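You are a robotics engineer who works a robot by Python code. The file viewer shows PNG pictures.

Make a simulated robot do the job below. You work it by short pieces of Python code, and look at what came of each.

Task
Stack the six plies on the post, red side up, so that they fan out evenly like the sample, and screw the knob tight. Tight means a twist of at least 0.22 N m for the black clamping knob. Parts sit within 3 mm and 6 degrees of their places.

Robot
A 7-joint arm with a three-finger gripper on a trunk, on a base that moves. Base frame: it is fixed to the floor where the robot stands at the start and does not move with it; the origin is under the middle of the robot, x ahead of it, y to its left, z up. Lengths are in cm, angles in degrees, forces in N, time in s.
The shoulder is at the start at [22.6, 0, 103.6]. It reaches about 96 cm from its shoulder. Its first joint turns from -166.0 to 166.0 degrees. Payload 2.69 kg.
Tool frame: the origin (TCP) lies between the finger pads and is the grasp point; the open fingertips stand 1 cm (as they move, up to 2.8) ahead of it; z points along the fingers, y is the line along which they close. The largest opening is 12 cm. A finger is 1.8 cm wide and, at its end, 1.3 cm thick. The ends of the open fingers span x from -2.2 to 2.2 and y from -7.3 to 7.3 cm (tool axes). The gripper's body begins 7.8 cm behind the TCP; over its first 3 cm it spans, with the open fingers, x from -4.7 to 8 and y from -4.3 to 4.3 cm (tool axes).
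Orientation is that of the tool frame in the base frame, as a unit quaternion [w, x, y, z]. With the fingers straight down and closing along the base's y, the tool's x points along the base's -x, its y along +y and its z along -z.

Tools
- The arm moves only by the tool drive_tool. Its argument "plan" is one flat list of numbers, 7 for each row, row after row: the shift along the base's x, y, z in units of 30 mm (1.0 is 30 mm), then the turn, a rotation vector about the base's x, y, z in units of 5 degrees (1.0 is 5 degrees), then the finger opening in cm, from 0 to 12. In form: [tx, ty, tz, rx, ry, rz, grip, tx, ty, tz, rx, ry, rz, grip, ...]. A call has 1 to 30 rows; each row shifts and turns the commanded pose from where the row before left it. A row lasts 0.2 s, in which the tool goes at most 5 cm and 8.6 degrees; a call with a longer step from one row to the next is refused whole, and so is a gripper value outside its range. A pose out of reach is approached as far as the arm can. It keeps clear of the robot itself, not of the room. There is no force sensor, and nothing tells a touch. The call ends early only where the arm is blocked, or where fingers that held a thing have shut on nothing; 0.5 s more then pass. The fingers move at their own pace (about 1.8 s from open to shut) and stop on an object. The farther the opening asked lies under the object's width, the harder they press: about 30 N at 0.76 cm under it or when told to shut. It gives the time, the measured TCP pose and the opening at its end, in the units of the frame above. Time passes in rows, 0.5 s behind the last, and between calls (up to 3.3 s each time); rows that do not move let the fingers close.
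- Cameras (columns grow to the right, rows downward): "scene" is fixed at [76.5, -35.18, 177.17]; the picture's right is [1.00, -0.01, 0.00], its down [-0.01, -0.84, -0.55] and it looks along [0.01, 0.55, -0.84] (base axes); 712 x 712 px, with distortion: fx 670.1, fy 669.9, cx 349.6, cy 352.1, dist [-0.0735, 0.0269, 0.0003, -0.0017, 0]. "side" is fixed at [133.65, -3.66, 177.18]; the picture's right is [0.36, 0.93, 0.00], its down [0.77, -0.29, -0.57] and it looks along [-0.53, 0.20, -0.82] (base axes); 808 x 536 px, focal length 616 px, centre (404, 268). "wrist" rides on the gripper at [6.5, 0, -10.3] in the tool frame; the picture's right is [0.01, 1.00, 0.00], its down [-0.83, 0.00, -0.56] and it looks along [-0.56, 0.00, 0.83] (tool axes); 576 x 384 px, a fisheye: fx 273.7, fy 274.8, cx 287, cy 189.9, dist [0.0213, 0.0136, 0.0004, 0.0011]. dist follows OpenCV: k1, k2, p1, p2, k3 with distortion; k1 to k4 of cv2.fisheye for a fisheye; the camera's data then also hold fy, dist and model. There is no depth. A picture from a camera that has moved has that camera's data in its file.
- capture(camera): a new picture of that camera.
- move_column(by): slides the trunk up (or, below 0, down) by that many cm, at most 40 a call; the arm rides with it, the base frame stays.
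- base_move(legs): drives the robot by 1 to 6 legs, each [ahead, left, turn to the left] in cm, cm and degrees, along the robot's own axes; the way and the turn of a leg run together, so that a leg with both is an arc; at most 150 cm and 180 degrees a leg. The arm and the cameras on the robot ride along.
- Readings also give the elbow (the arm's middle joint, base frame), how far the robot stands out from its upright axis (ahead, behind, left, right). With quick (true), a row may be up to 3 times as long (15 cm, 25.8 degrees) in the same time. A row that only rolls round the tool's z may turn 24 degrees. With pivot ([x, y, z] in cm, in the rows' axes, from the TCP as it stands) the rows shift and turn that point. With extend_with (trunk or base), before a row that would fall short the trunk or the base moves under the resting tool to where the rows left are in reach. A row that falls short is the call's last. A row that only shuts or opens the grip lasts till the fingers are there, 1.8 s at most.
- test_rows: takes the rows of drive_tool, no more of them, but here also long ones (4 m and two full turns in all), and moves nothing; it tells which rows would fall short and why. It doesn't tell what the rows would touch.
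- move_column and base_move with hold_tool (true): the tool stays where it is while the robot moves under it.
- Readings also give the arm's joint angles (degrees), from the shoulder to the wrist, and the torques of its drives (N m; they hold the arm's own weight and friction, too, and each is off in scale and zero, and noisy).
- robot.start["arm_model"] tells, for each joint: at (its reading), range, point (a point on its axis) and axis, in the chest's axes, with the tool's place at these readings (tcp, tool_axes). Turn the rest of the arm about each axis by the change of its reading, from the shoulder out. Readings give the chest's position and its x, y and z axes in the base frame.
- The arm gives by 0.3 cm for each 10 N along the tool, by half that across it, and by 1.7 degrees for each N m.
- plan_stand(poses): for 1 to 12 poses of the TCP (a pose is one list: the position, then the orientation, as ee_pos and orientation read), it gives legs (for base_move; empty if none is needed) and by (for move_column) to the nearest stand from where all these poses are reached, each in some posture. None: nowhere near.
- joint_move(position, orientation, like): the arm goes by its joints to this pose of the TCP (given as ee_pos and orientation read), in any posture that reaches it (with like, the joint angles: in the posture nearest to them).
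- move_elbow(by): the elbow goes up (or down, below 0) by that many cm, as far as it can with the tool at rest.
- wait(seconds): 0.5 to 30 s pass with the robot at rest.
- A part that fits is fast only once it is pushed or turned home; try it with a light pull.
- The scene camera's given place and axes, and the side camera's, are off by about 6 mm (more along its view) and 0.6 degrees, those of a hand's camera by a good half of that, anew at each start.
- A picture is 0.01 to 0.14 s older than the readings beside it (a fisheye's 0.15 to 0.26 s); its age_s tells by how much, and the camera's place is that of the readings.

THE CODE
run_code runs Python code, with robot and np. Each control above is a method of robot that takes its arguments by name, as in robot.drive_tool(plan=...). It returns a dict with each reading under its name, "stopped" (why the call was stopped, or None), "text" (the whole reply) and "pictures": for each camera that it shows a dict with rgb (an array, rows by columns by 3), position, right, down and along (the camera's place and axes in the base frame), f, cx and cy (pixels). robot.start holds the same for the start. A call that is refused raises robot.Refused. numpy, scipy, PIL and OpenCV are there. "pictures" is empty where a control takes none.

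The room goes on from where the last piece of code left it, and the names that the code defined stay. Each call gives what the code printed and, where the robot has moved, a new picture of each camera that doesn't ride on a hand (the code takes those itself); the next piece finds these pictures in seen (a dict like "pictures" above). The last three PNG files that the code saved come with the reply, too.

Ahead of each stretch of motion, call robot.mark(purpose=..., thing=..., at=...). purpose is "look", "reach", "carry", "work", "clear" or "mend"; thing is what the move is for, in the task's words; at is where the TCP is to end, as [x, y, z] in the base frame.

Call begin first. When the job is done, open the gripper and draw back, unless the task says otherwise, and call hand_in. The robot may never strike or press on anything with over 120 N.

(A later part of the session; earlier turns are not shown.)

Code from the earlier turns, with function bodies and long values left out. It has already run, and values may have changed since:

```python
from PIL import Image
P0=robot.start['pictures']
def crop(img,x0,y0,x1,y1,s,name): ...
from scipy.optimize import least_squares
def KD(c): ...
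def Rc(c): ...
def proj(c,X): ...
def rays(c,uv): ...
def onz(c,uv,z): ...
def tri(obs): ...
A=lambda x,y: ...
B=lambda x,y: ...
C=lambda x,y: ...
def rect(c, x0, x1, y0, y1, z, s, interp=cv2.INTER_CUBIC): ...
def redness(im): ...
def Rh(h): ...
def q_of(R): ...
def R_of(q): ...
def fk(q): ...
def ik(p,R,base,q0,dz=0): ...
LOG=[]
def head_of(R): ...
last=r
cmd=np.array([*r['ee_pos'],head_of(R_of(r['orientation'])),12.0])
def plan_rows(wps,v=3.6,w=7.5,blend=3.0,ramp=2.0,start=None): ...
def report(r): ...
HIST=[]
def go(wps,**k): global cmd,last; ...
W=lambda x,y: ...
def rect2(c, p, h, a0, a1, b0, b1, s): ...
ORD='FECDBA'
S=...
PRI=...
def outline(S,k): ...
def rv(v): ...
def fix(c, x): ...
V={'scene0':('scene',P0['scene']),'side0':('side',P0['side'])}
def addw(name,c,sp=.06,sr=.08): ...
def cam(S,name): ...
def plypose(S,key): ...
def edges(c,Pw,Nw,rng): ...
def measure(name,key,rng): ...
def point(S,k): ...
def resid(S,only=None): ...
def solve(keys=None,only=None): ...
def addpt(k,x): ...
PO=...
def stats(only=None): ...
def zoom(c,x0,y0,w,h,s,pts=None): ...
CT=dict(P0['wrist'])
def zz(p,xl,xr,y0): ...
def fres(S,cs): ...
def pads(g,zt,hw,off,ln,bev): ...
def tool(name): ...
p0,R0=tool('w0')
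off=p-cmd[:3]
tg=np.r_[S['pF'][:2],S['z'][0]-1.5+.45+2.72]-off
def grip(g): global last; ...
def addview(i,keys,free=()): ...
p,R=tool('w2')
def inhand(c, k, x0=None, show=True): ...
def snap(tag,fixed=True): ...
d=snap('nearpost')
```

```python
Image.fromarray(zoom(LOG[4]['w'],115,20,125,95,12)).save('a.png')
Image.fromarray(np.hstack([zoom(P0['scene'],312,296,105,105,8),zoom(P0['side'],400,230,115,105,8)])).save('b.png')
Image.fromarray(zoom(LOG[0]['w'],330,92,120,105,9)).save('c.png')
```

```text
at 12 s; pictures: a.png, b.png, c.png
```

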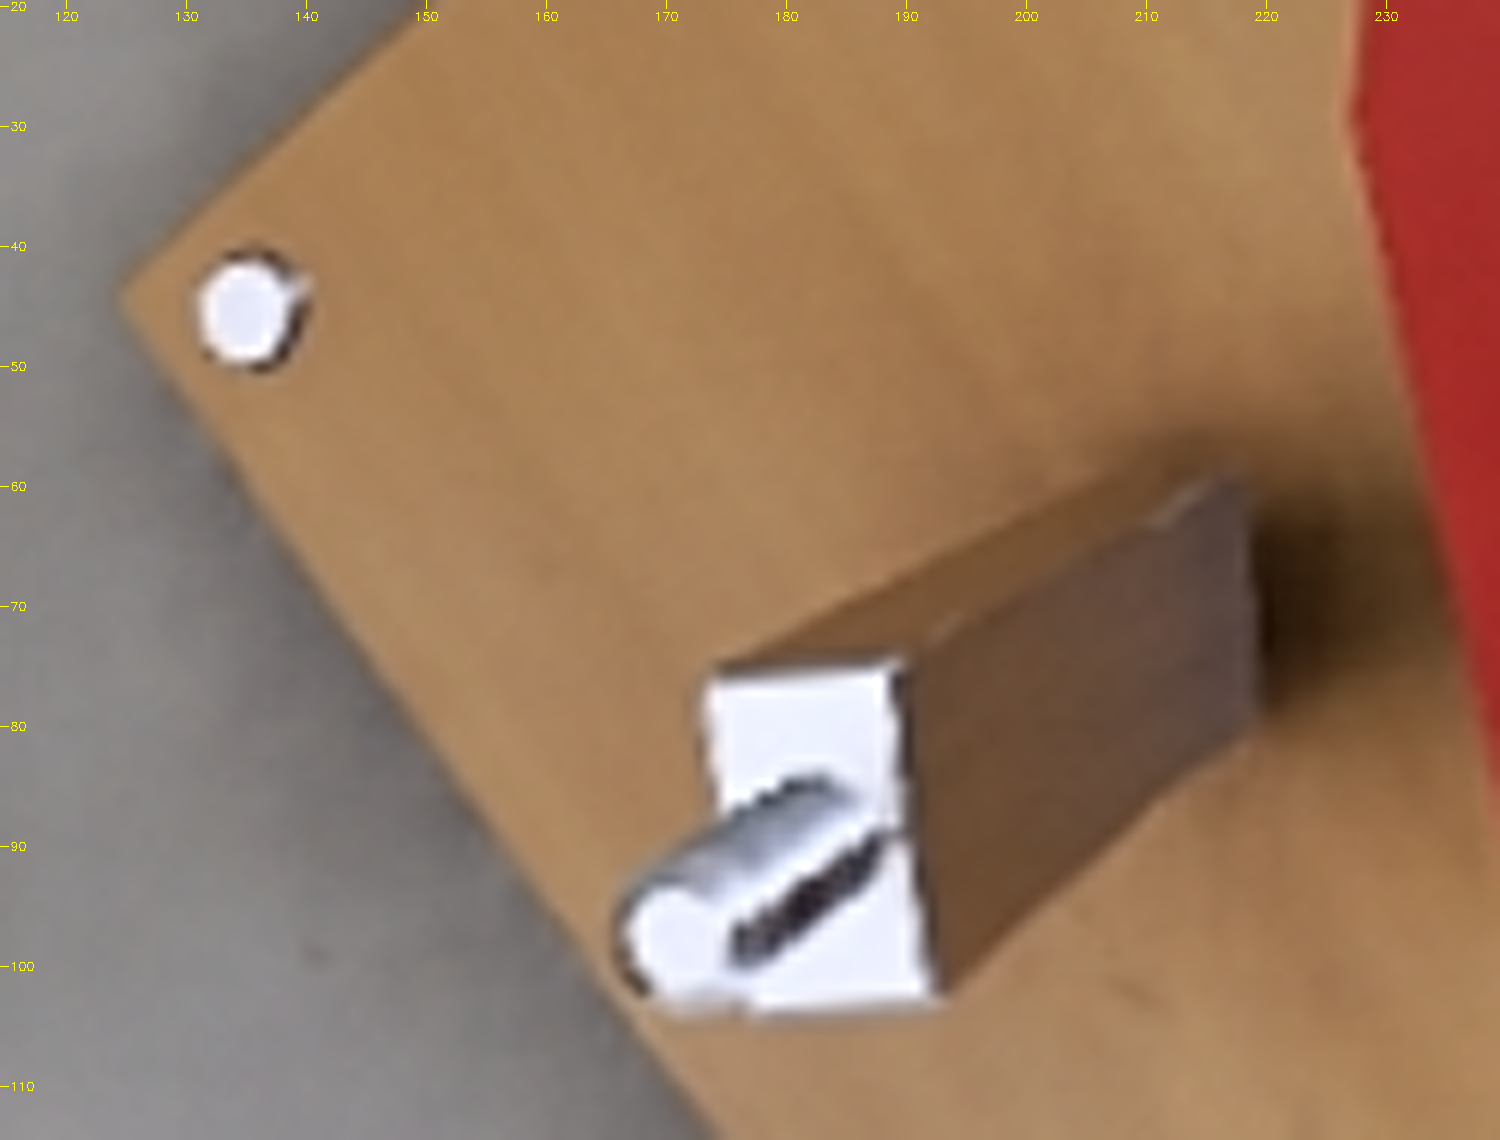

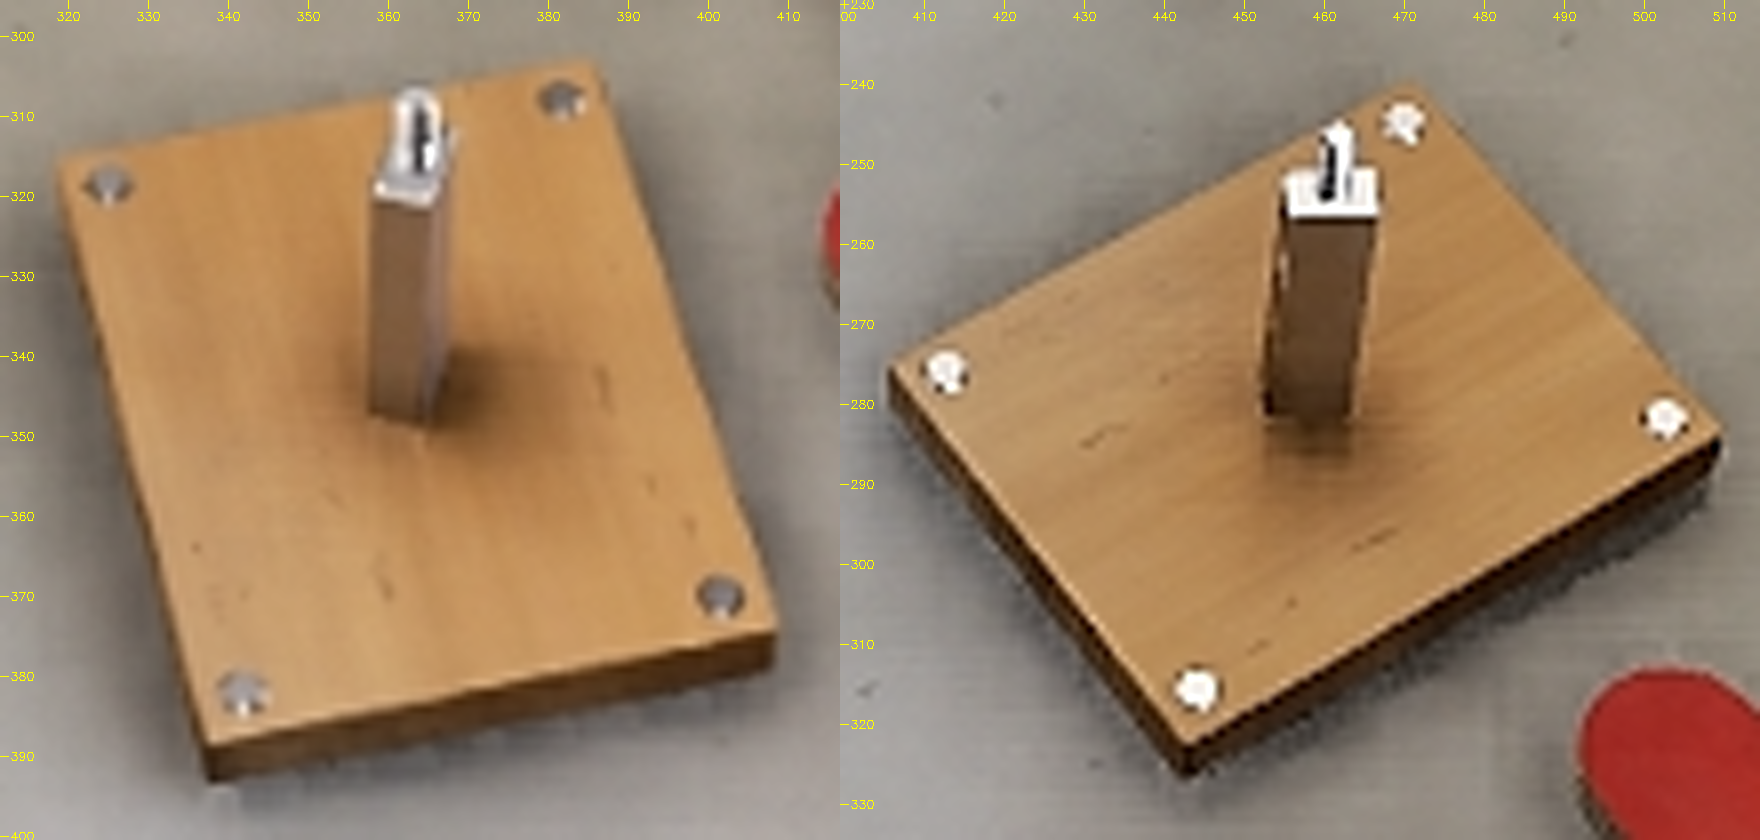

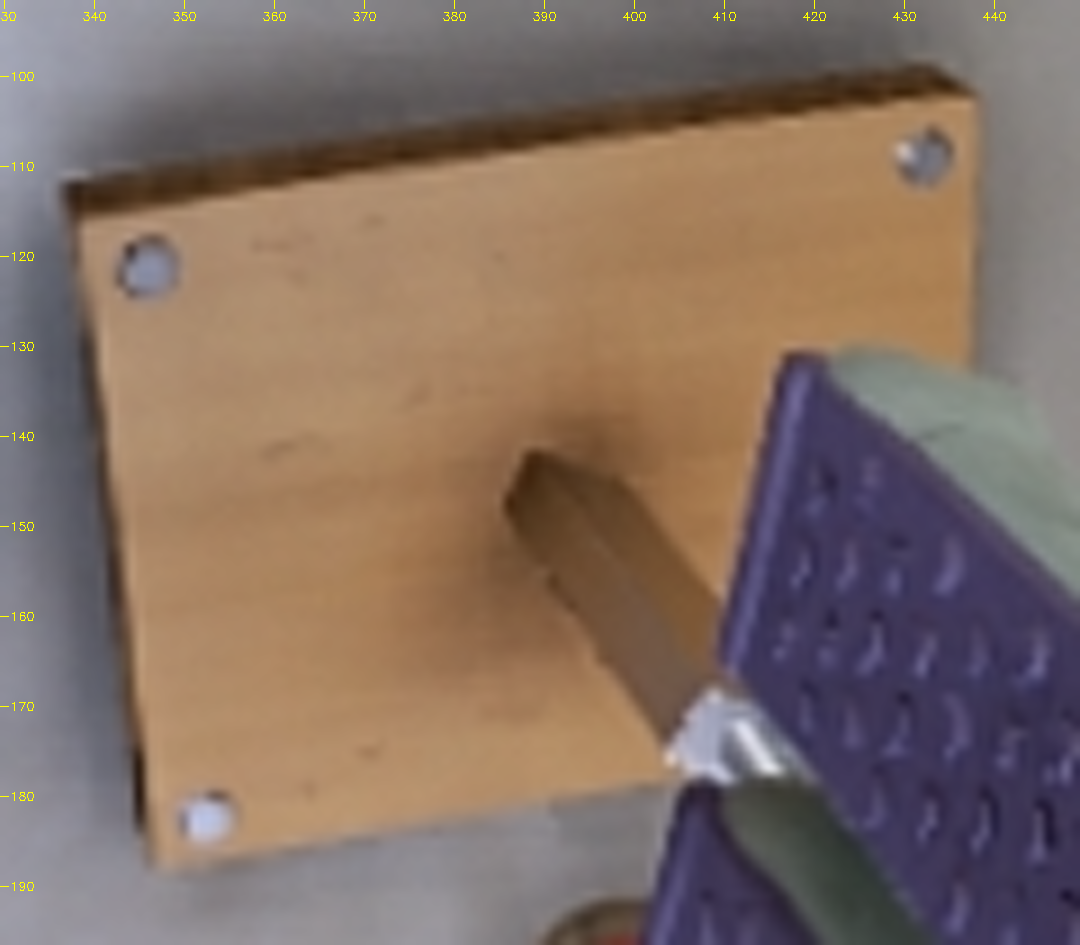

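```python
# cx cy phi zplate A B sa sb sh psi a b ztop ztip du dv
S['post']=np.array([80,27.1,102.3,83.3,7.5,6,6.5,5,.2,72.3,.93,.53,92,93.7,0,0]);PRI['post']=(S['post'].copy(),np.array([1,1,3,1,.3,.3,.3,.3,.1,5,.2,.2,1,1,.02,.02]))
def postpt(S,k):
    cx,cy,ph,zp,A_,B_,sa,sb,sh,ps,a,b,zt,ztip,du,dv=S['post'];t,i,j=k
    h,x,y,z={'c':(ph,A_,B_,zp),'s':(ph,sa,sb,zp+sh),'t':(ps,a,b,zt),'b':(ps,a,b,zp),'tip':(ps,0,0,ztip)}[t]
    c,s=np.cos(np.radians(h)),np.sin(np.radians(h));o=(du,dv) if t in('t','b','tip') else (0,0)
    return np.array([cx+o[0]+c*x*i-s*y*j,cy+o[1]+s*x*i+c*y*j,z])
def point(S,k):
    if isinstance(k,tuple): return postpt(S,k)
    return plypose(S,k)[0] if k in S and k[0] in 'ph' and k[1] in ORD else S['x'+k]
PO[:]=[o for o in PO if o[1] not in('s1','s2','s3','s4','tip')]
for k in('s1','s2','s3','s4','tip'): S.pop('x'+k,None)
def clicks(n,x0,y0,s,dd,ox=0,sg=.4):
    for k,(x,y) in dd.items(): PO.append((n,k,np.array([x0+(x-ox)/s-.5,y0+y/s-.5]),sg*(2 if k[0] in('b','tip') else 1)))
clicks('w4',115,20,12,{('t',1,1):(703,680),('t',1,-1):(893,665),('t',-1,-1):(935,1000),('t',-1,1):(745,1012),('b',1,-1):(1240,470),('b',-1,-1):(1268,725),('tip',0,0):(678,945),('c',1,1):(115,297),('s',1,1):(243,312)})
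clicks('scene0',312,296,8,{('c',1,1):(55,160),('c',1,-1):(595,60),('c',-1,-1):(779,627),('c',-1,1):(205,746),('s',1,1):(108,185),('s',1,-1):(562,98),('s',-1,-1):(720,595),('s',-1,1):(243,691),('t',-1,1):(373,194),('t',-1,-1):(432,205),('t',1,-1):(457,128),('b',-1,1):(368,412),('b',-1,-1):(425,424),('tip',0,0):(418,103)})
clicks('side0',400,230,8,{('c',1,1):(1409,82),('c',1,-1):(1722,432),('c',-1,-1):(1184,747),('c',-1,1):(888,364),('s',1,1):(1403,121),('s',1,-1):(1665,417),('s',-1,-1):(1197,689),('s',-1,1):(945,370),('t',-1,-1):(1287,216),('t',1,-1):(1379,216),('t',1,1):(1375,169),('t',-1,1):(1284,172),('b',-1,-1):(1264,418),('b',1,-1):(1352,417),('tip',0,0):(1338,135)},ox=840)
clicks('w0',330,92,9,{('c',-1,1):(78,220),('c',1,1):(980,97),('c',-1,-1):(152,872),('s',-1,1):(149,268),('s',1,1):(927,157),('s',-1,-1):(207,818),('b',-1,1):(530,448),('b',-1,-1):(500,512),('b',1,1):(622,478),('t',-1,-1):(668,758)})
addw('w4',LOG[4]['w'],.1,.15)
for k,uv in {'knob':(562,604),'tc1':(708,801),'sknob':(1430,430)}.items(): PO.append(('w4',k,np.array(W(*uv)),.8))
PRI['nw2']=(np.zeros(6),np.array([.15]*3+[.15]*3));PRI['nw1']=PRI['nw2']
solve(['post','nw4'])
def addheld(i,k):
    n='w%d'%i;key='h%s%d'%(k,i)
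    if n not in V: addw(n,LOG[i]['w'],.1,.15)
    x,Rr=inhand(LOG[i]['w'],k);p,R=tool(n);Rw=R@Rr
    S[key]=np.r_[p+R@x[:3],head_of(Rw),np.degrees(-Rw[1,2]),np.degrees(Rw[0,2])];PRI[key]=(S[key].copy(),np.array([1,1,1,3,3,3.]))
    V['scene%d'%(i+100)]=('scene',LOG[i]['scene']);V['side%d'%(i+100)]=('side',LOG[i]['side'])
    for m in(n,'scene%d'%(i+100),'side%d'%(i+100)): measure(m,key,1.5 if m==n else 2.5)
    return key
key=addheld(4,'F');measure('w4','pE',2);sd=solve()
for k in('shape','z','wrist','post','nw4',key,'fing'):print(k,S[k],'\n   ',sd[k])
stats(['w4','scene104','side104']);print()
for n,k,uv,sg in PO:
    e=proj(cam(S,n),point(S,k))[0]-uv
    if abs(e).max()>.7: print(n,k,e)
p,R=tool('w4');print(p,p-cmd[:3],head_of(R),np.degrees(R[:2,2]))
```

```text
in hand F [-0.1   0.03  1.82  0.07 -0.37 -0.09] n 98 med 0.15
shape [2.61 1.7  2.41 0.63 2.08 1.02 0.62] 
    [0.01 0.01 0.01 0.   0.01 0.   0.  ]
z [83.22] 
    [0.11]
wrist [ 0.12 -0.01  0.44 -0.05 -0.38  0.01] 
    [0.02 0.04 0.07 0.07 0.08 0.05]
post [ 79.88  27.17 102.27  83.59   7.43   5.95   6.48   5.     0.13  72.26   0.95   0.57  91.57  93.6    0.01   0.01] 
    [0.06 0.07 0.13 0.11 0.03 0.02 0.02 0.02 0.04 0.61 0.01 0.01 0.1  0.13 0.01 0.02]
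nw4 [ 0.05  0.03  0.07 -0.    0.13  0.08] 
    [0.06 0.07 0.06 0.08 0.08 0.08]
hF4 [85.54 22.59 96.89 72.67 -0.17 -0.56] 
    [0.06 0.06 0.09 0.1  0.12 0.28]
fing [12.    0.98  6.84  2.58  0.85  1.29  4.56 -0.17] 
    [0.05 0.06 0.04 0.06 0.01 0.01 0.03 0.01]
w4 hF4 98 med|e| 0.14 mean 0.00; scene104 hF4 94 med|e| 0.10 mean 0.05; side104 hF4 81 med|e| 0.07 mean -0.03; w4 pE 44 med|e| 0.12 mean 0.08; 
scene0 tc1 [-1.02 -1.21]
w0 tc1 [-0.79 -0.32]
w1 tc1 [ 0.49 -0.85]
ws tc1 [-0.51  1.19]
w4 ('b', -1, -1) [-0.46 -0.92]
scene0 ('b', -1, -1) [-0.42  0.8 ]
w0 ('b', 1, 1) [0.25 0.7 ]
w4 knob [-0.77  0.17]
[85.54 22.7  98.72] [ 0.24 -0.1   0.12] 72.58943278961864 [-0.03 -0.08]
at 12 s; pictures: none, as the robot has not moved
```

```python
PX=S['post'][:2]+S['post'][14:16];PH=72.27
h=S[key];dl=np.r_[PX-h[:2],95.5-h[2]]
tg=cmd[:3]+dl
go([[*tg,cmd[3]+PH-h[3],4.3]],v=2.5)
d=snap('overpost')
def heldworld(i,k,names=('scene','side')):
    # world pose of the held ply from the two fixed cameras
    key=addheld(i,k);x0=S[key].copy();ns=['%s%d'%(n,i+100) for n in names]
    PRI[key]=(x0,np.array([.2,.2,.2,.3,.3,.3]));solve([key],only=ns)
    for m in ns: measure(m,key,1.5)
    sd=solve([key],only=ns);PRI[key]=(x0,np.array([1,1,1,3,3,3.]))
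    t=np.r_[PX,0,PH+12*ORD.index(k),0,0]
    print('by readings',x0-t);print('by fixed   ',S[key]-t,sd[key]);stats(ns);print();return key
key=heldworld(5,'F')
```

```text
t 13.0 pos [79.71, 27.54, 97.22] err [0.06 0.15 0.01] head 72.02 (cmd 71.90) tilt [ 0.07 -0.09] grip 5.15 stopped None
  q [66.2, 108.3, -71.0, 122.7, -64.5, 95.2, -10.9] tau [0.18, 12.54, 8.73, -3.13, -0.12, -0.14, 0.03] trunk [-61.3, 0.0]
view 5
in hand F [-0.1   0.03  1.83  0.09 -0.65 -0.09] n 81 med 0.10
by readings [-0.11  0.22 95.45 -0.11 -0.2  -0.69]
by fixed    [-0.12  0.09 95.55 -0.14 -0.19 -0.79] [0.01 0.02 0.02 0.12 0.16 0.23]
scene105 hF5 87 med|e| 0.12 mean 0.07; side105 hF5 81 med|e| 0.05 mean -0.02;
at 13 s; pictures: scene, side, w.png
```

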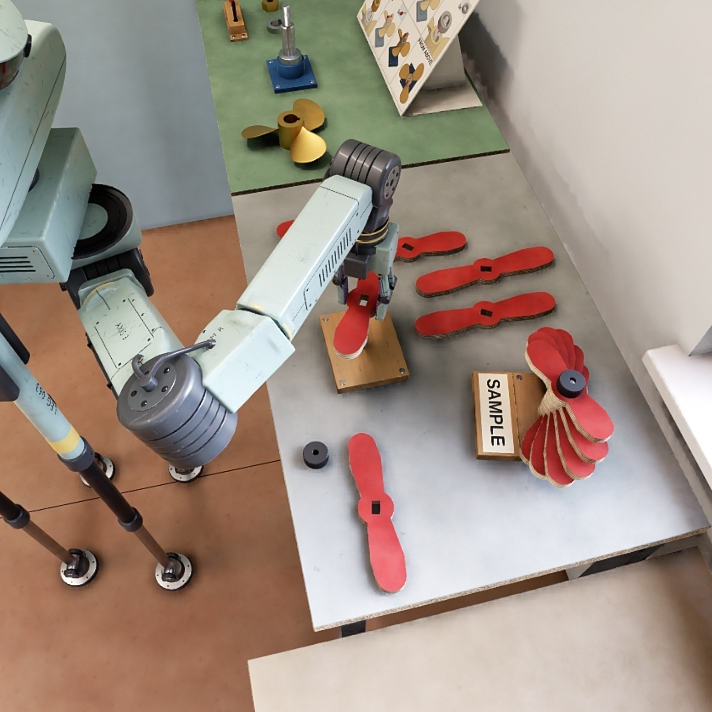

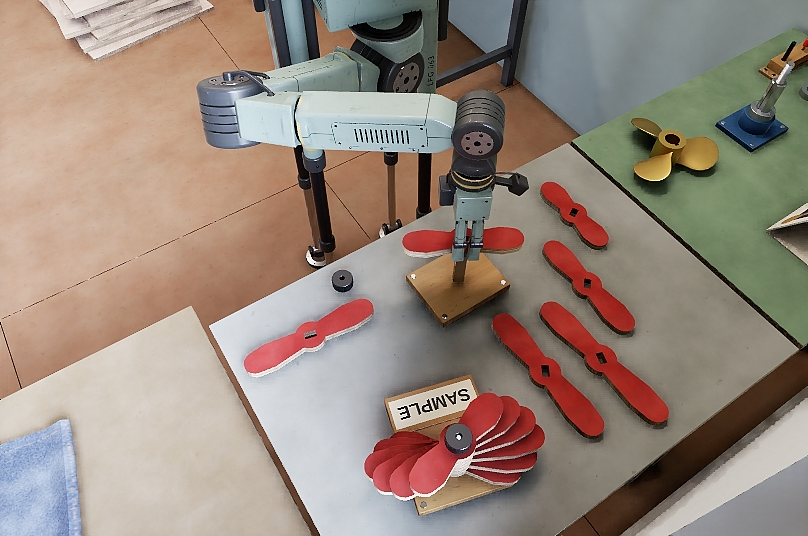

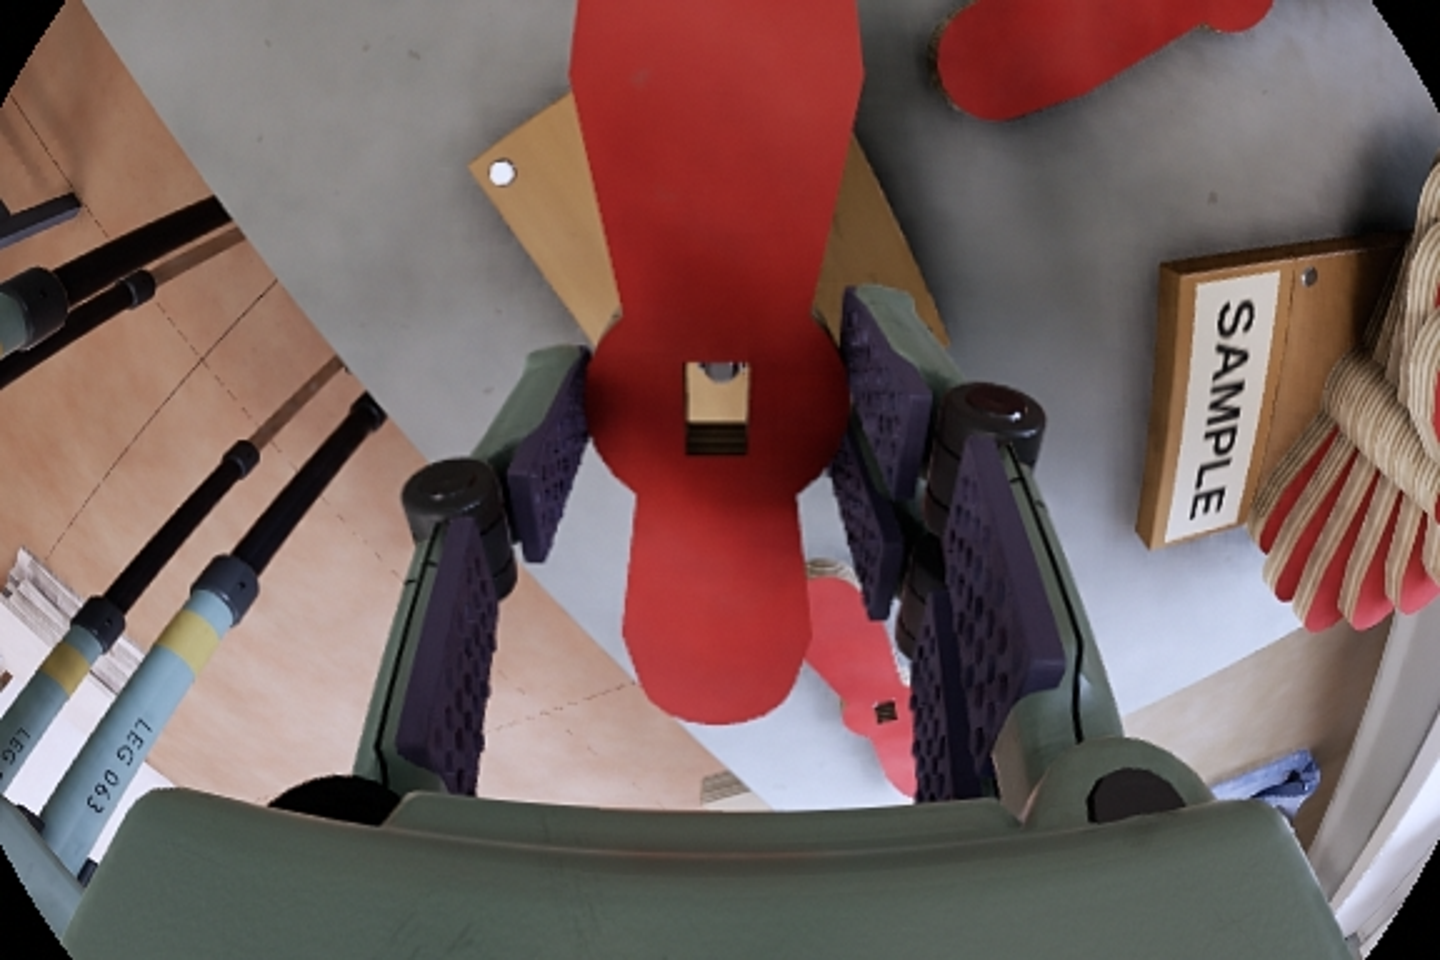

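```python
def lower(key,ztop,v=1.2,gain=1.0):
    h=S[key];k=key[1];dl=np.r_[gain*(PX-h[:2]),ztop-h[2]]
    return go([[*(cmd[:3]+dl),cmd[3]+PH+12*ORD.index(k)-h[3],cmd[4]]],v=v)
def slotview(i,key):
    # the post drawn into the hand picture by way of the measured ply pose
    x,Rr=inhand(LOG[i]['w'],key[1],show=False);p,R=plypose(S,key);ct=fix(CT,S['wrist'])
    t=np.linspace(0,2*np.pi,12,endpoint=False);X=np.vstack([postpt(S,('tip',0,0))+.3*np.c_[np.cos(t),np.sin(t),0*t],postpt(S,('tip',0,0))]+[postpt(S,('t',a,b)) for a in(1,-1) for b in(1,-1)])
    uv=proj(ct,((X-p)@R)@Rr.T+x[:3]);c=LOG[i]['w']
    Image.fromarray(np.hstack([zoom(c,262,130,50,65,14),zoom(c,262,130,50,65,14,uv)])).save('w.png')
lower(key,93.4);d=snap('stud');key=heldworld(6,'F');slotview(6,key)
```

```text
t 14.2 pos [79.81, 27.25, 95.05] err [ 0.04 -0.06 -0.02] head 72.02 (cmd 72.04) tilt [ 0.07 -0.09] grip 5.15 stopped None
  q [66.3, 106.9, -73.7, 124.3, -67.0, 93.4, -10.6] tau [0.96, 13.07, 9.08, -2.45, -0.05, -0.11, -0.01] trunk [-61.3, 0.0]
view 6
in hand F [-0.11  0.03  1.84  0.09 -0.46 -0.1 ] n 91 med 0.10
by readings [-0.15 -0.   93.19 -0.13 -0.12 -0.36]
by fixed    [-0.04 -0.04 93.25 -0.1  -0.2  -0.57] [0.01 0.02 0.02 0.12 0.16 0.23]
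scene106 hF6 87 med|e| 0.10 mean 0.07; side106 hF6 80 med|e| 0.05 mean -0.02;
at 14 s; pictures: scene, side, w.png
```

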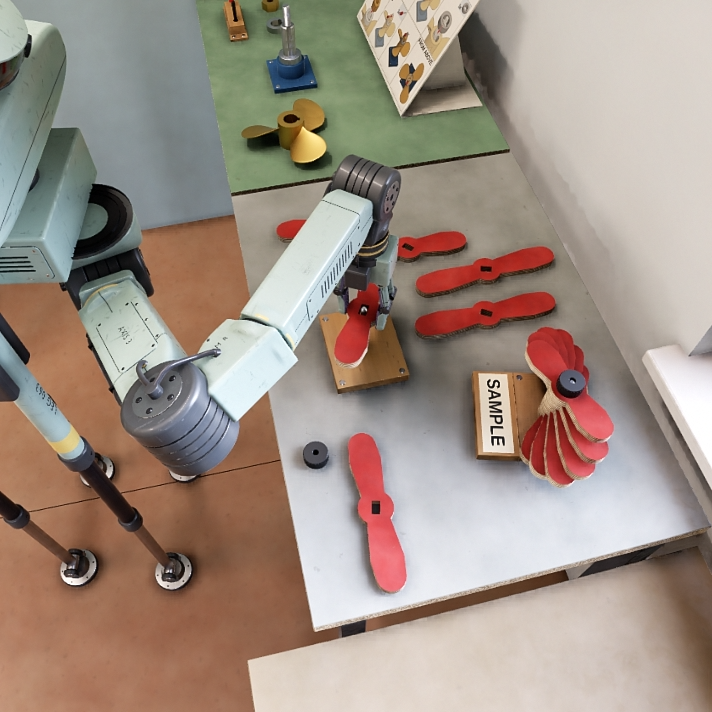

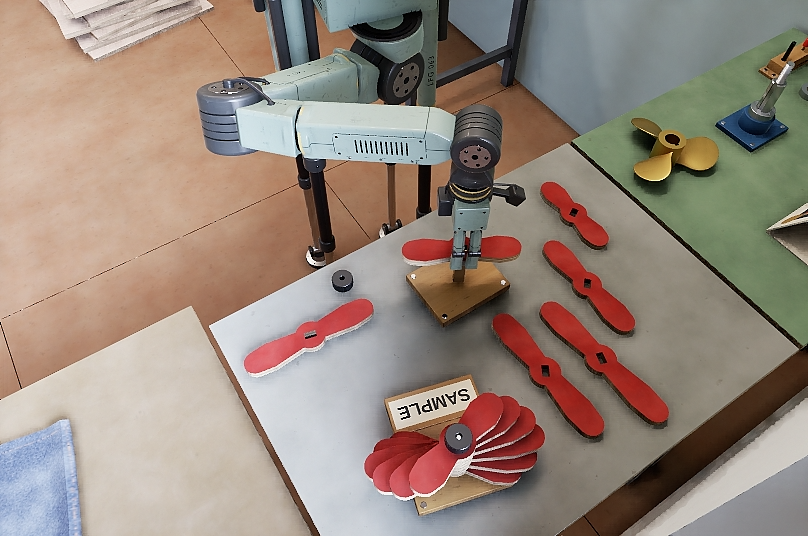

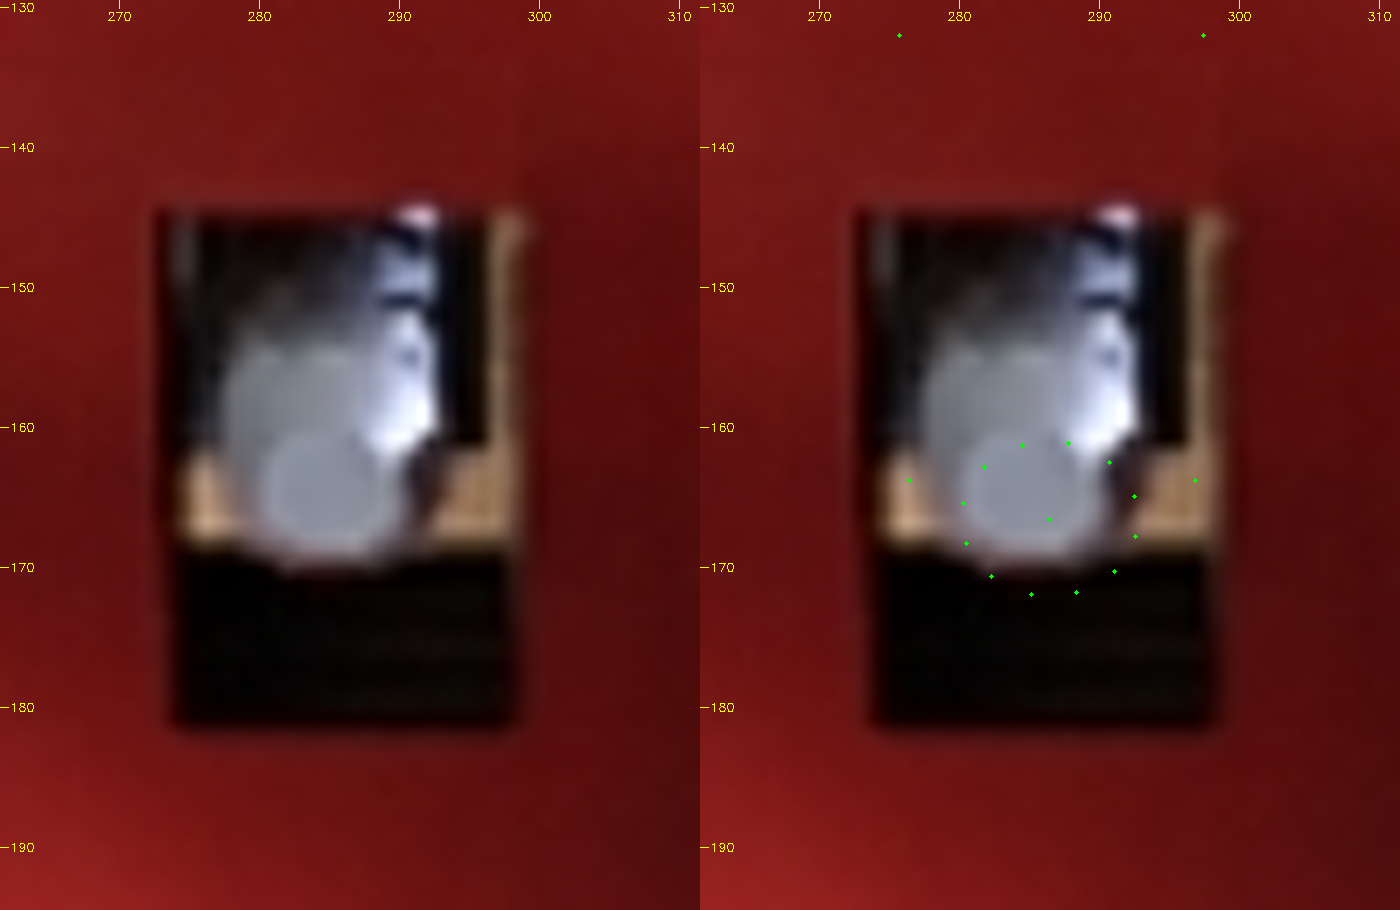

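```python
def blob(c,uv,r=7):
    # centre of a screw's bright, non-wood top
    im=c['rgb'].astype(float);x,y=int(round(uv[0])),int(round(uv[1]));p=im[y-r:y+r+1,x-r:x+r+1,2]
    w=np.clip((p-np.median(p))/(np.percentile(p,93)-np.median(p))*2-.7,0,1);yy,xx=np.mgrid[-r:r+1,-r:r+1];w*=np.hypot(xx,yy)<=r
    return np.array([x+(w*xx).sum()/w.sum(),y+(w*yy).sum()/w.sum()])
ims=[]
for i in(5,6):
    n='w%d'%i;c=cam(S,n);uv=proj(c,postpt(S,('s',1,1)))[0];b=blob(c,blob(c,uv,9),9);print(uv,b);PO.append((n,('s',1,1),b,.3))
    for k in('pD','pE'):measure(n,k,3)
    ims.append(zoom(c,150,30,80,80,9,[b,proj(c,postpt(S,('c',1,1)))[0]]))
Image.fromarray(np.hstack(ims)).save('a.png')
PO+=[('w6',('tip',0,0),np.array([285.05,164.6]),.3),('w6',('t',-1,-1),np.array([296.3,161.5]),.3)]
sd=solve()
for n in('w5','w6'):
    for k in('pD','pE'):measure(n,k,1.5)
sd=solve()
for k in('shape','z','wrist','scene','side','post','nw5','nw6','hF5','hF6'):print(k,S[k],'\n   ',sd[k])
stats(['w5','w6','scene106','side106']);print()
for n,k,uv,sg in PO:
    e=proj(cam(S,n),point(S,k))[0]-uv
    if isinstance(k,tuple) and (k[0] in('t','tip') or abs(e).max()>.5): print(n,k,e)
PX=S['post'][:2]+S['post'][14:16];print(S['hF6'][:2]-PX)
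```

```text
[200.82  70.56] [200.07  68.83]
[192.41  72.67] [190.33  71.71]
shape [2.61 1.7  2.42 0.63 2.08 1.02 0.62] 
    [0.01 0.   0.01 0.   0.01 0.   0.  ]
z [83.15] 
    [0.09]
wrist [ 0.11 -0.    0.43 -0.02 -0.33  0.01] 
    [0.02 0.04 0.07 0.06 0.07 0.05]
scene [ 0.6   0.35  0.55 -0.12 -0.04  0.19] 
    [0.1  0.09 0.19 0.03 0.06 0.07]
side [-0.04  0.17 -0.51 -0.2  -0.03 -0.23] 
    [0.13 0.1  0.2  0.04 0.07 0.07]
post [ 79.85  27.25 102.29  83.5    7.45   5.96   6.5    5.01   0.13  72.79   0.95   0.58  91.46  93.51  -0.     0.01] 
    [0.05 0.05 0.12 0.1  0.02 0.02 0.02 0.02 0.04 0.55 0.01 0.01 0.09 0.09 0.01 0.01]
nw5 [-0.02  0.11 -0.    0.06  0.05  0.08] 
    [0.05 0.05 0.05 0.07 0.07 0.07]
nw6 [ 0.1   0.05 -0.05  0.06  0.08  0.08] 
    [0.05 0.05 0.05 0.07 0.07 0.07]
hF5 [79.75 27.32 95.5  72.13 -0.16 -0.91] 
    [0.05 0.05 0.09 0.09 0.11 0.28]
hF6 [79.84 27.15 93.26 72.13 -0.15 -0.82] 
    [0.05 0.05 0.09 0.09 0.11 0.27]
w5 hF5 81 med|e| 0.12 mean -0.01; w6 hF6 90 med|e| 0.09 mean -0.03; scene106 hF6 87 med|e| 0.12 mean 0.03; side106 hF6 80 med|e| 0.09 mean -0.05; w5 pD 33 med|e| 0.10 mean -0.10; w5 pE 82 med|e| 0.13 mean -0.04; w6 pD 32 med|e| 0.10 mean -0.08; w6 pE 76 med|e| 0.12 mean -0.06; 
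w4 ('t', 1, 1) [-0.41  0.14]
w4 ('t', 1, -1) [ 0.18 -0.27]
w4 ('t', -1, -1) [ 0.17 -0.26]
w4 ('t', -1, 1) [ 0.09 -0.07]
w4 ('b', -1, -1) [-0.52 -1.04]
w4 ('tip', 0, 0) [-0.14 -0.41]
scene0 ('t', -1, 1) [-0.18 -0.2 ]
scene0 ('t', -1, -1) [-0.46  0.11]
scene0 ('t', 1, -1) [-0.34  0.42]
scene0 ('b', -1, 1) [0.06 0.61]
scene0 ('b', -1, -1) [-0.39  0.74]
scene0 ('tip', 0, 0) [-0.43 -0.5 ]
side0 ('t', -1, -1) [0.43 0.28]
side0 ('t', 1, -1) [-0.09 -0.26]
side0 ('t', 1, 1) [-0.39  0.17]
side0 ('t', -1, 1) [0.08 0.32]
side0 ('tip', 0, 0) [0.11 0.34]
w0 ('b', -1, -1) [-0.11 -0.64]
w0 ('t', -1, -1) [-0.02 -0.07]
w6 ('tip', 0, 0) [0.27 0.01]
w6 ('t', -1, -1) [-0.12  0.35]
[-0.   -0.11]
at 14 s; pictures: a.png
```

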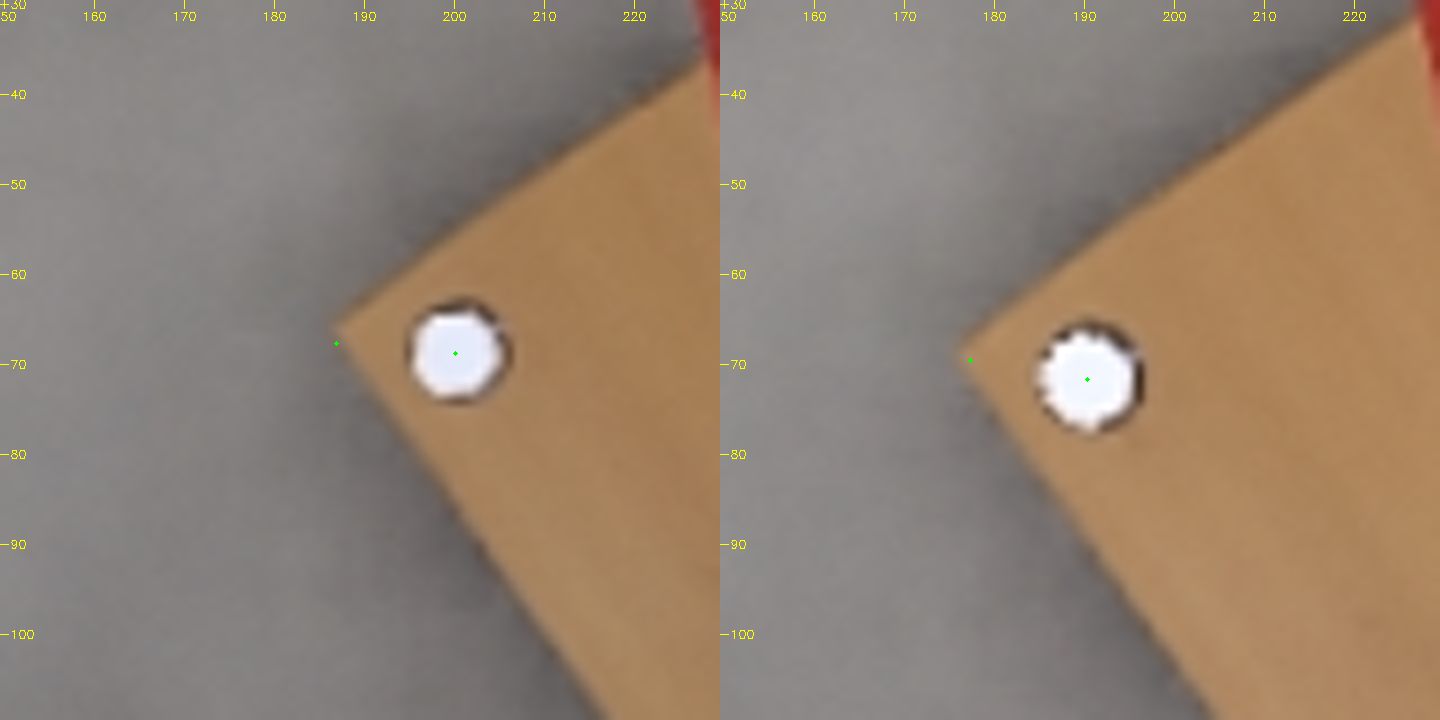

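```python
PH=72.3
h=S['hF6'];xy=cmd[:2]+PX-h[:2];hh=cmd[3]+PH-h[3]
go([[*xy,cmd[2]-.08,hh,4.3],[*xy,cmd[2]-.9,hh,4.3]],v=[.12,.4],blend=0,ramp=1)
d=snap('enter');key=heldworld(7,'F');slotview(7,key)
```

```text
t 15.4 pos [79.81, 27.41, 94.11] err [ 0.04 -0.01 -0.06] head 72.18 (cmd 72.21) tilt [-0.03 -0.16] grip 5.15 stopped None
  q [66.2, 106.4, -74.8, 125.0, -68.1, 92.7, -10.2] tau [1.17, 12.18, 8.96, -2.44, 0.33, -0.07, -0.01] trunk [-61.3, 0.0]
view 7
in hand F [-0.1   0.03  1.83  0.09 -0.36 -0.1 ] n 84 med 0.12
by readings [-0.06  0.04 92.11  0.01 -0.05 -0.33]
by fixed    [-0.05  0.01 92.26 -0.06 -0.23 -0.54] [0.01 0.02 0.03 0.12 0.17 0.23]
scene107 hF7 88 med|e| 0.12 mean 0.08; side107 hF7 79 med|e| 0.07 mean -0.02;
at 15 s; pictures: scene, side, w.png
```

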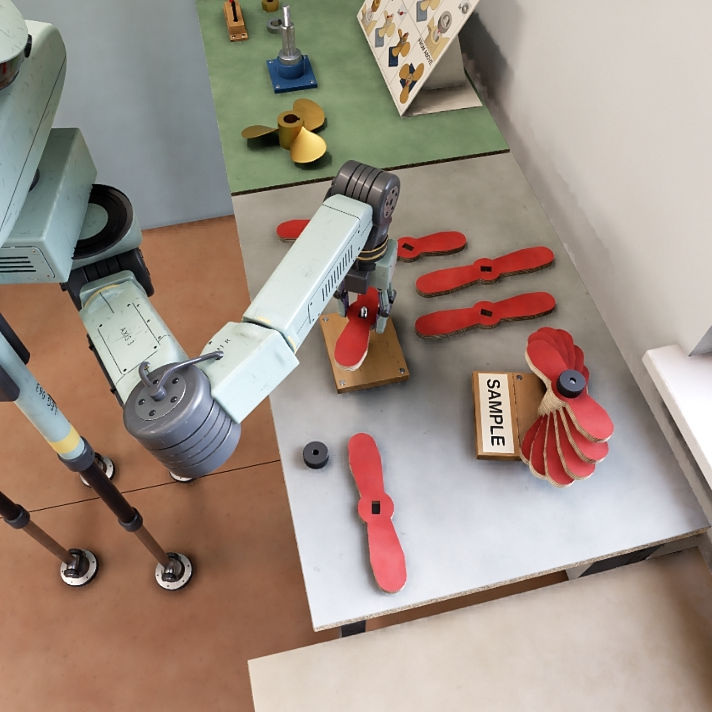

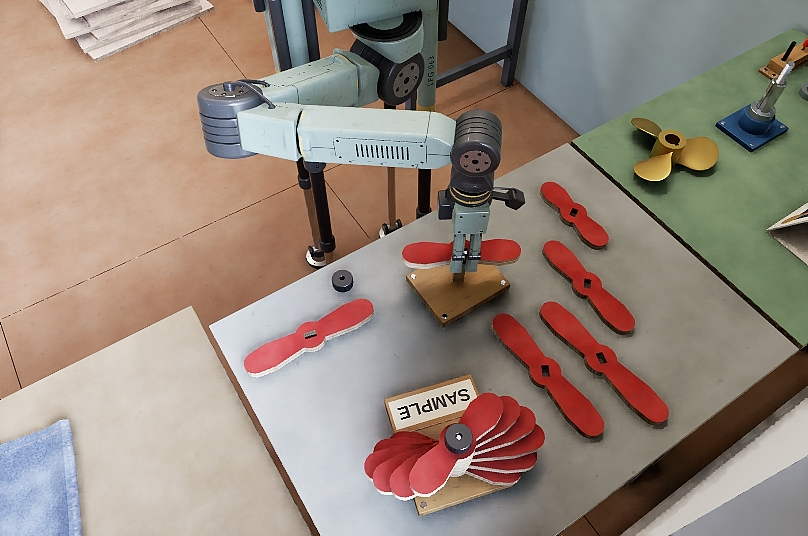

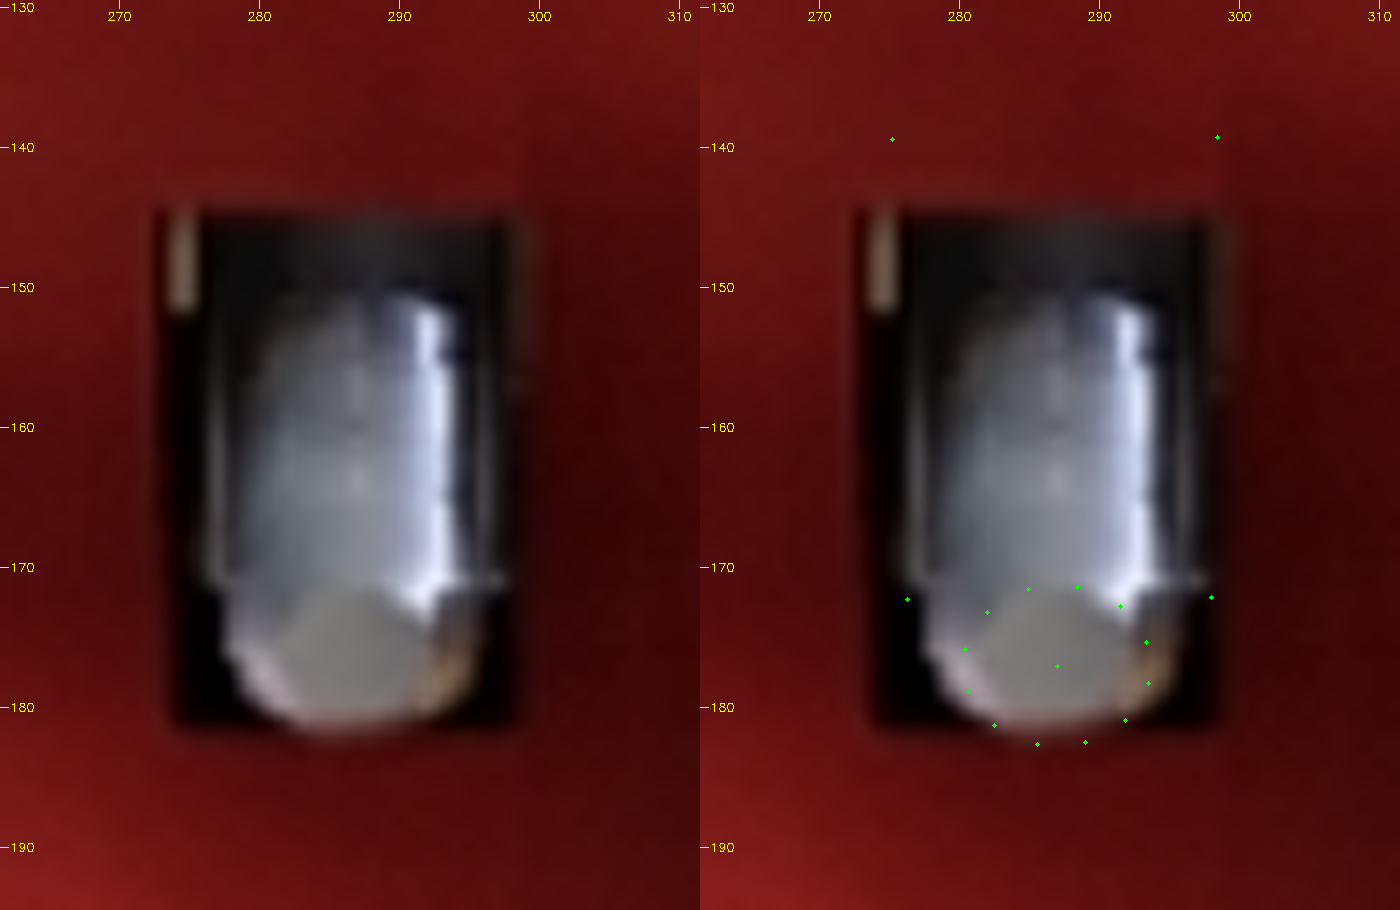

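```python
lower(key,85.0,v=1.3,gain=.5);d=snap('seatF');key=heldworld(8,'F')
```

```text
t 17.3 pos [79.84, 27.55, 86.91] err [0.04 0.14 0.01] head 72.18 (cmd 72.27) tilt [ 0.04 -0.25] grip 5.15 stopped None
  q [65.6, 102.1, -84.2, 128.7, -77.2, 87.1, -8.4] tau [0.54, 12.46, 8.89, 0.18, 0.66, -0.17, 0.09] trunk [-61.3, 0.0]
view 8
in hand F [-0.09  0.03  1.81  0.1  -0.67 -0.18] n 64 med 0.12
by readings [-0.01  0.06 85.12 -0.2  -0.23 -0.8 ]
by fixed    [-0.03  0.02 85.1  -0.18 -0.21 -0.8 ] [0.02 0.02 0.04 0.15 0.2  0.25]
scene108 hF8 47 med|e| 0.08 mean 0.04; side108 hF8 76 med|e| 0.07 mean -0.05;
at 17 s; pictures: scene, side, w.png
```

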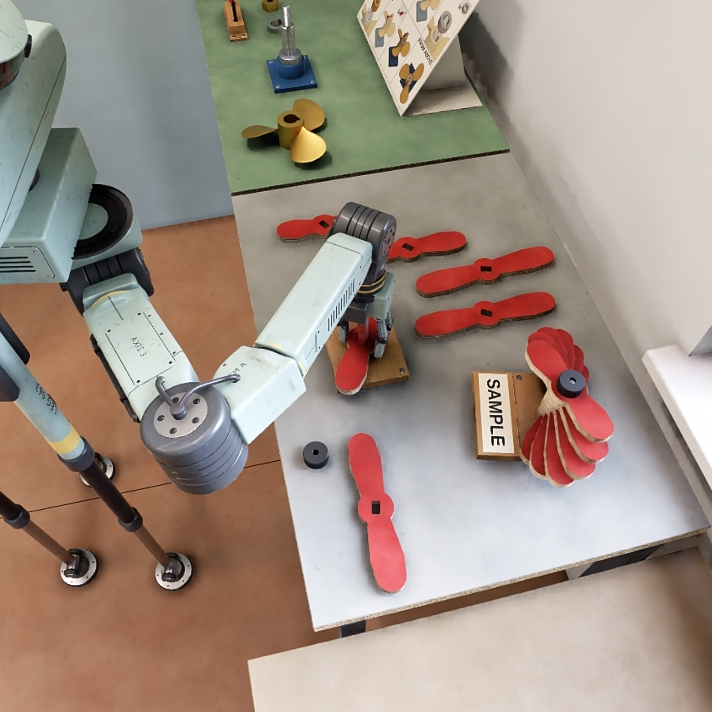

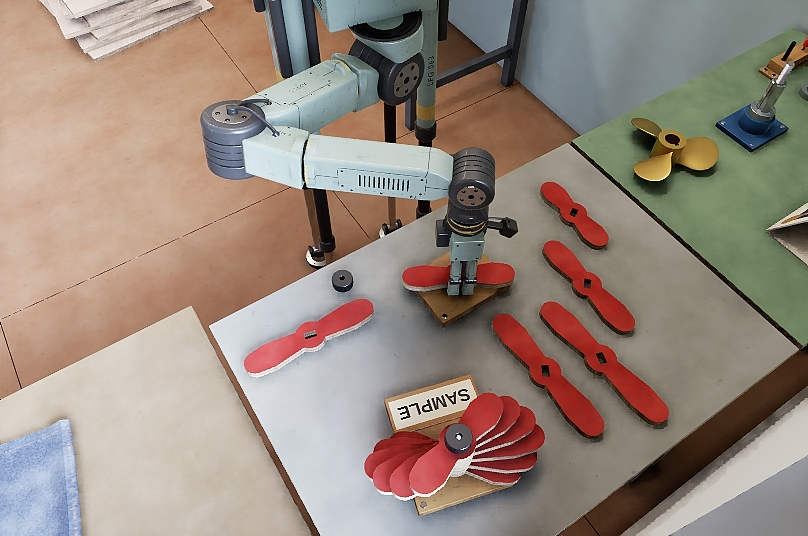

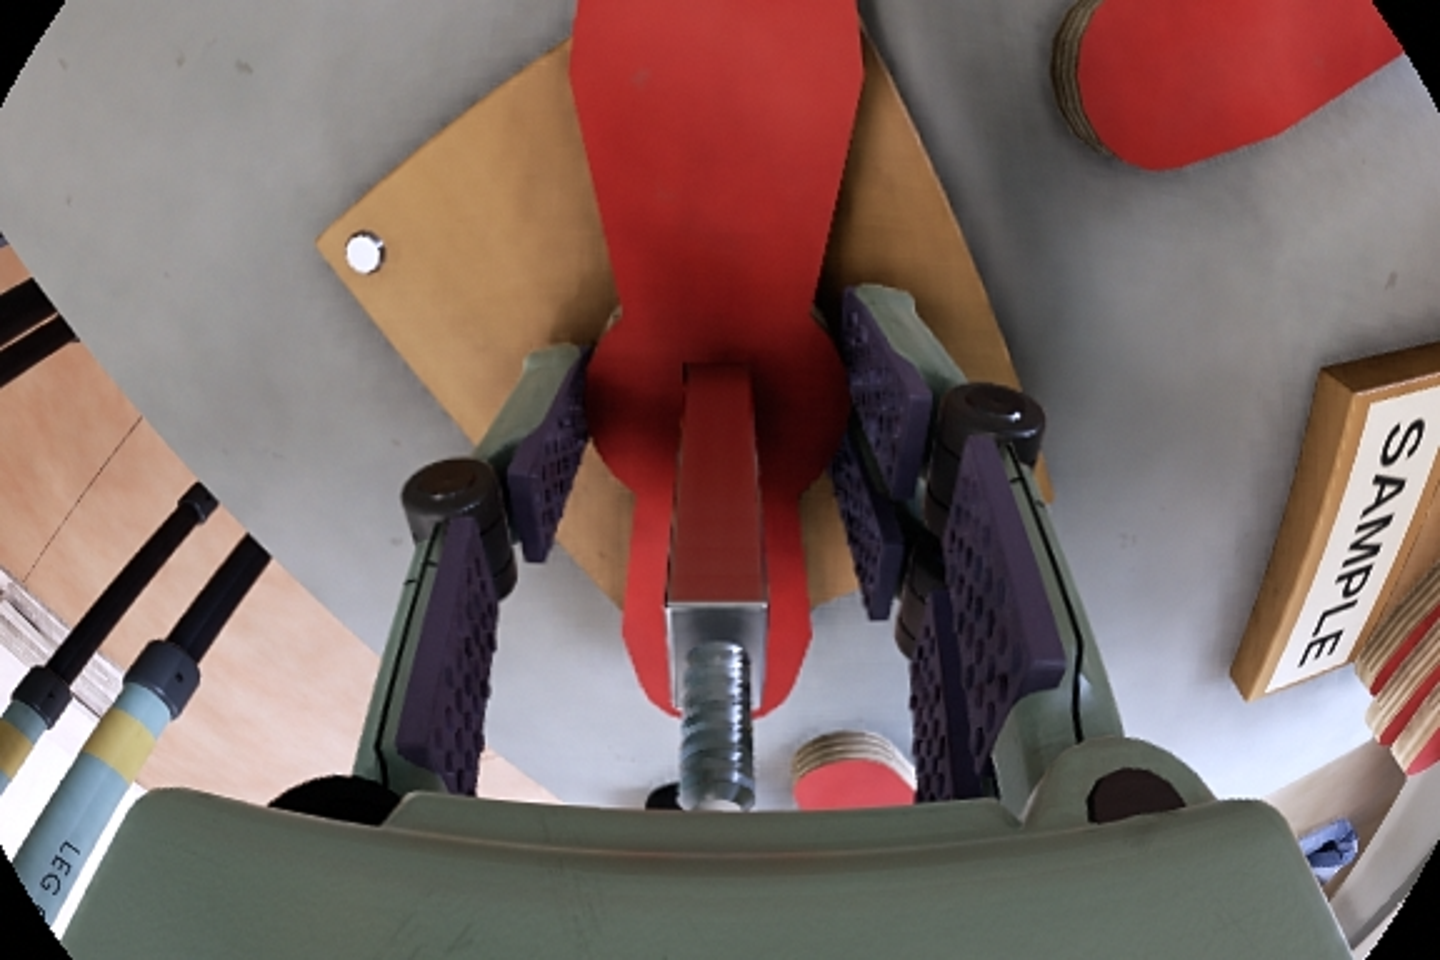

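```python
Image.fromarray(zoom(LOG[8]['w'],255,230,65,100,10)).save('a.png')
def fetch(k,name,prev,via,zg=84.85,hg=None):
    robot.mark(purpose='clear',thing=prev,at=[float(cmd[0]),float(cmd[1]),float(cmd[2])])
    grip(6.8)
    x,y,h=S['p'+k];h=h if hg is None else hg
    robot.mark(purpose='reach',thing=name,at=[float(x),float(y),zg])
    wp=[[*w,6.8] for w in via]+[[x,y,zg+5.5,h,6.8],[x,y,zg,h,6.8]]
    go(wp,v=[3.0]+[3.8]*(len(wp)-2)+[1.5],blend=4.0)
print(S['pE'])
fetch('E','second ply','first ply',[[cmd[0],cmd[1]-.5,95.0,cmd[3]],[80.2,18,96,82]])
d=snap('atE');inhand(d['w'],'E')
```

```text
[ 81.08  -1.03 100.38]
t 18.1 pos [79.66, 27.62, 86.93] err [-0.14  0.21  0.03] head 72.75 (cmd 72.27) tilt [ 0.14 -0.18] grip 6.83 stopped None
  q [65.6, 102.1, -84.1, 128.9, -77.2, 87.1, -8.6] tau [0.09, 12.49, 9.14, -1.17, 0.05, -0.14, -0.05] trunk [-61.3, 0.0]
t 21.8 pos [81.08, -0.97, 84.57] err [-0.    0.06 -0.28] head 100.55 (cmd 100.38) tilt [0.15 0.18] grip 6.83 stopped None
  q [91.2, 92.3, -84.9, 108.7, -86.1, 93.8, -82.3] tau [0.65, 15.99, 10.77, 0.36, 0.1, -0.13, 0.08] trunk [-61.3, 0.0]
view 9
in hand E [-0.   -0.02  1.51  0.04  0.35  0.  ] n 104 med 0.11
at 22 s; pictures: scene, side, a.png, w.png
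```

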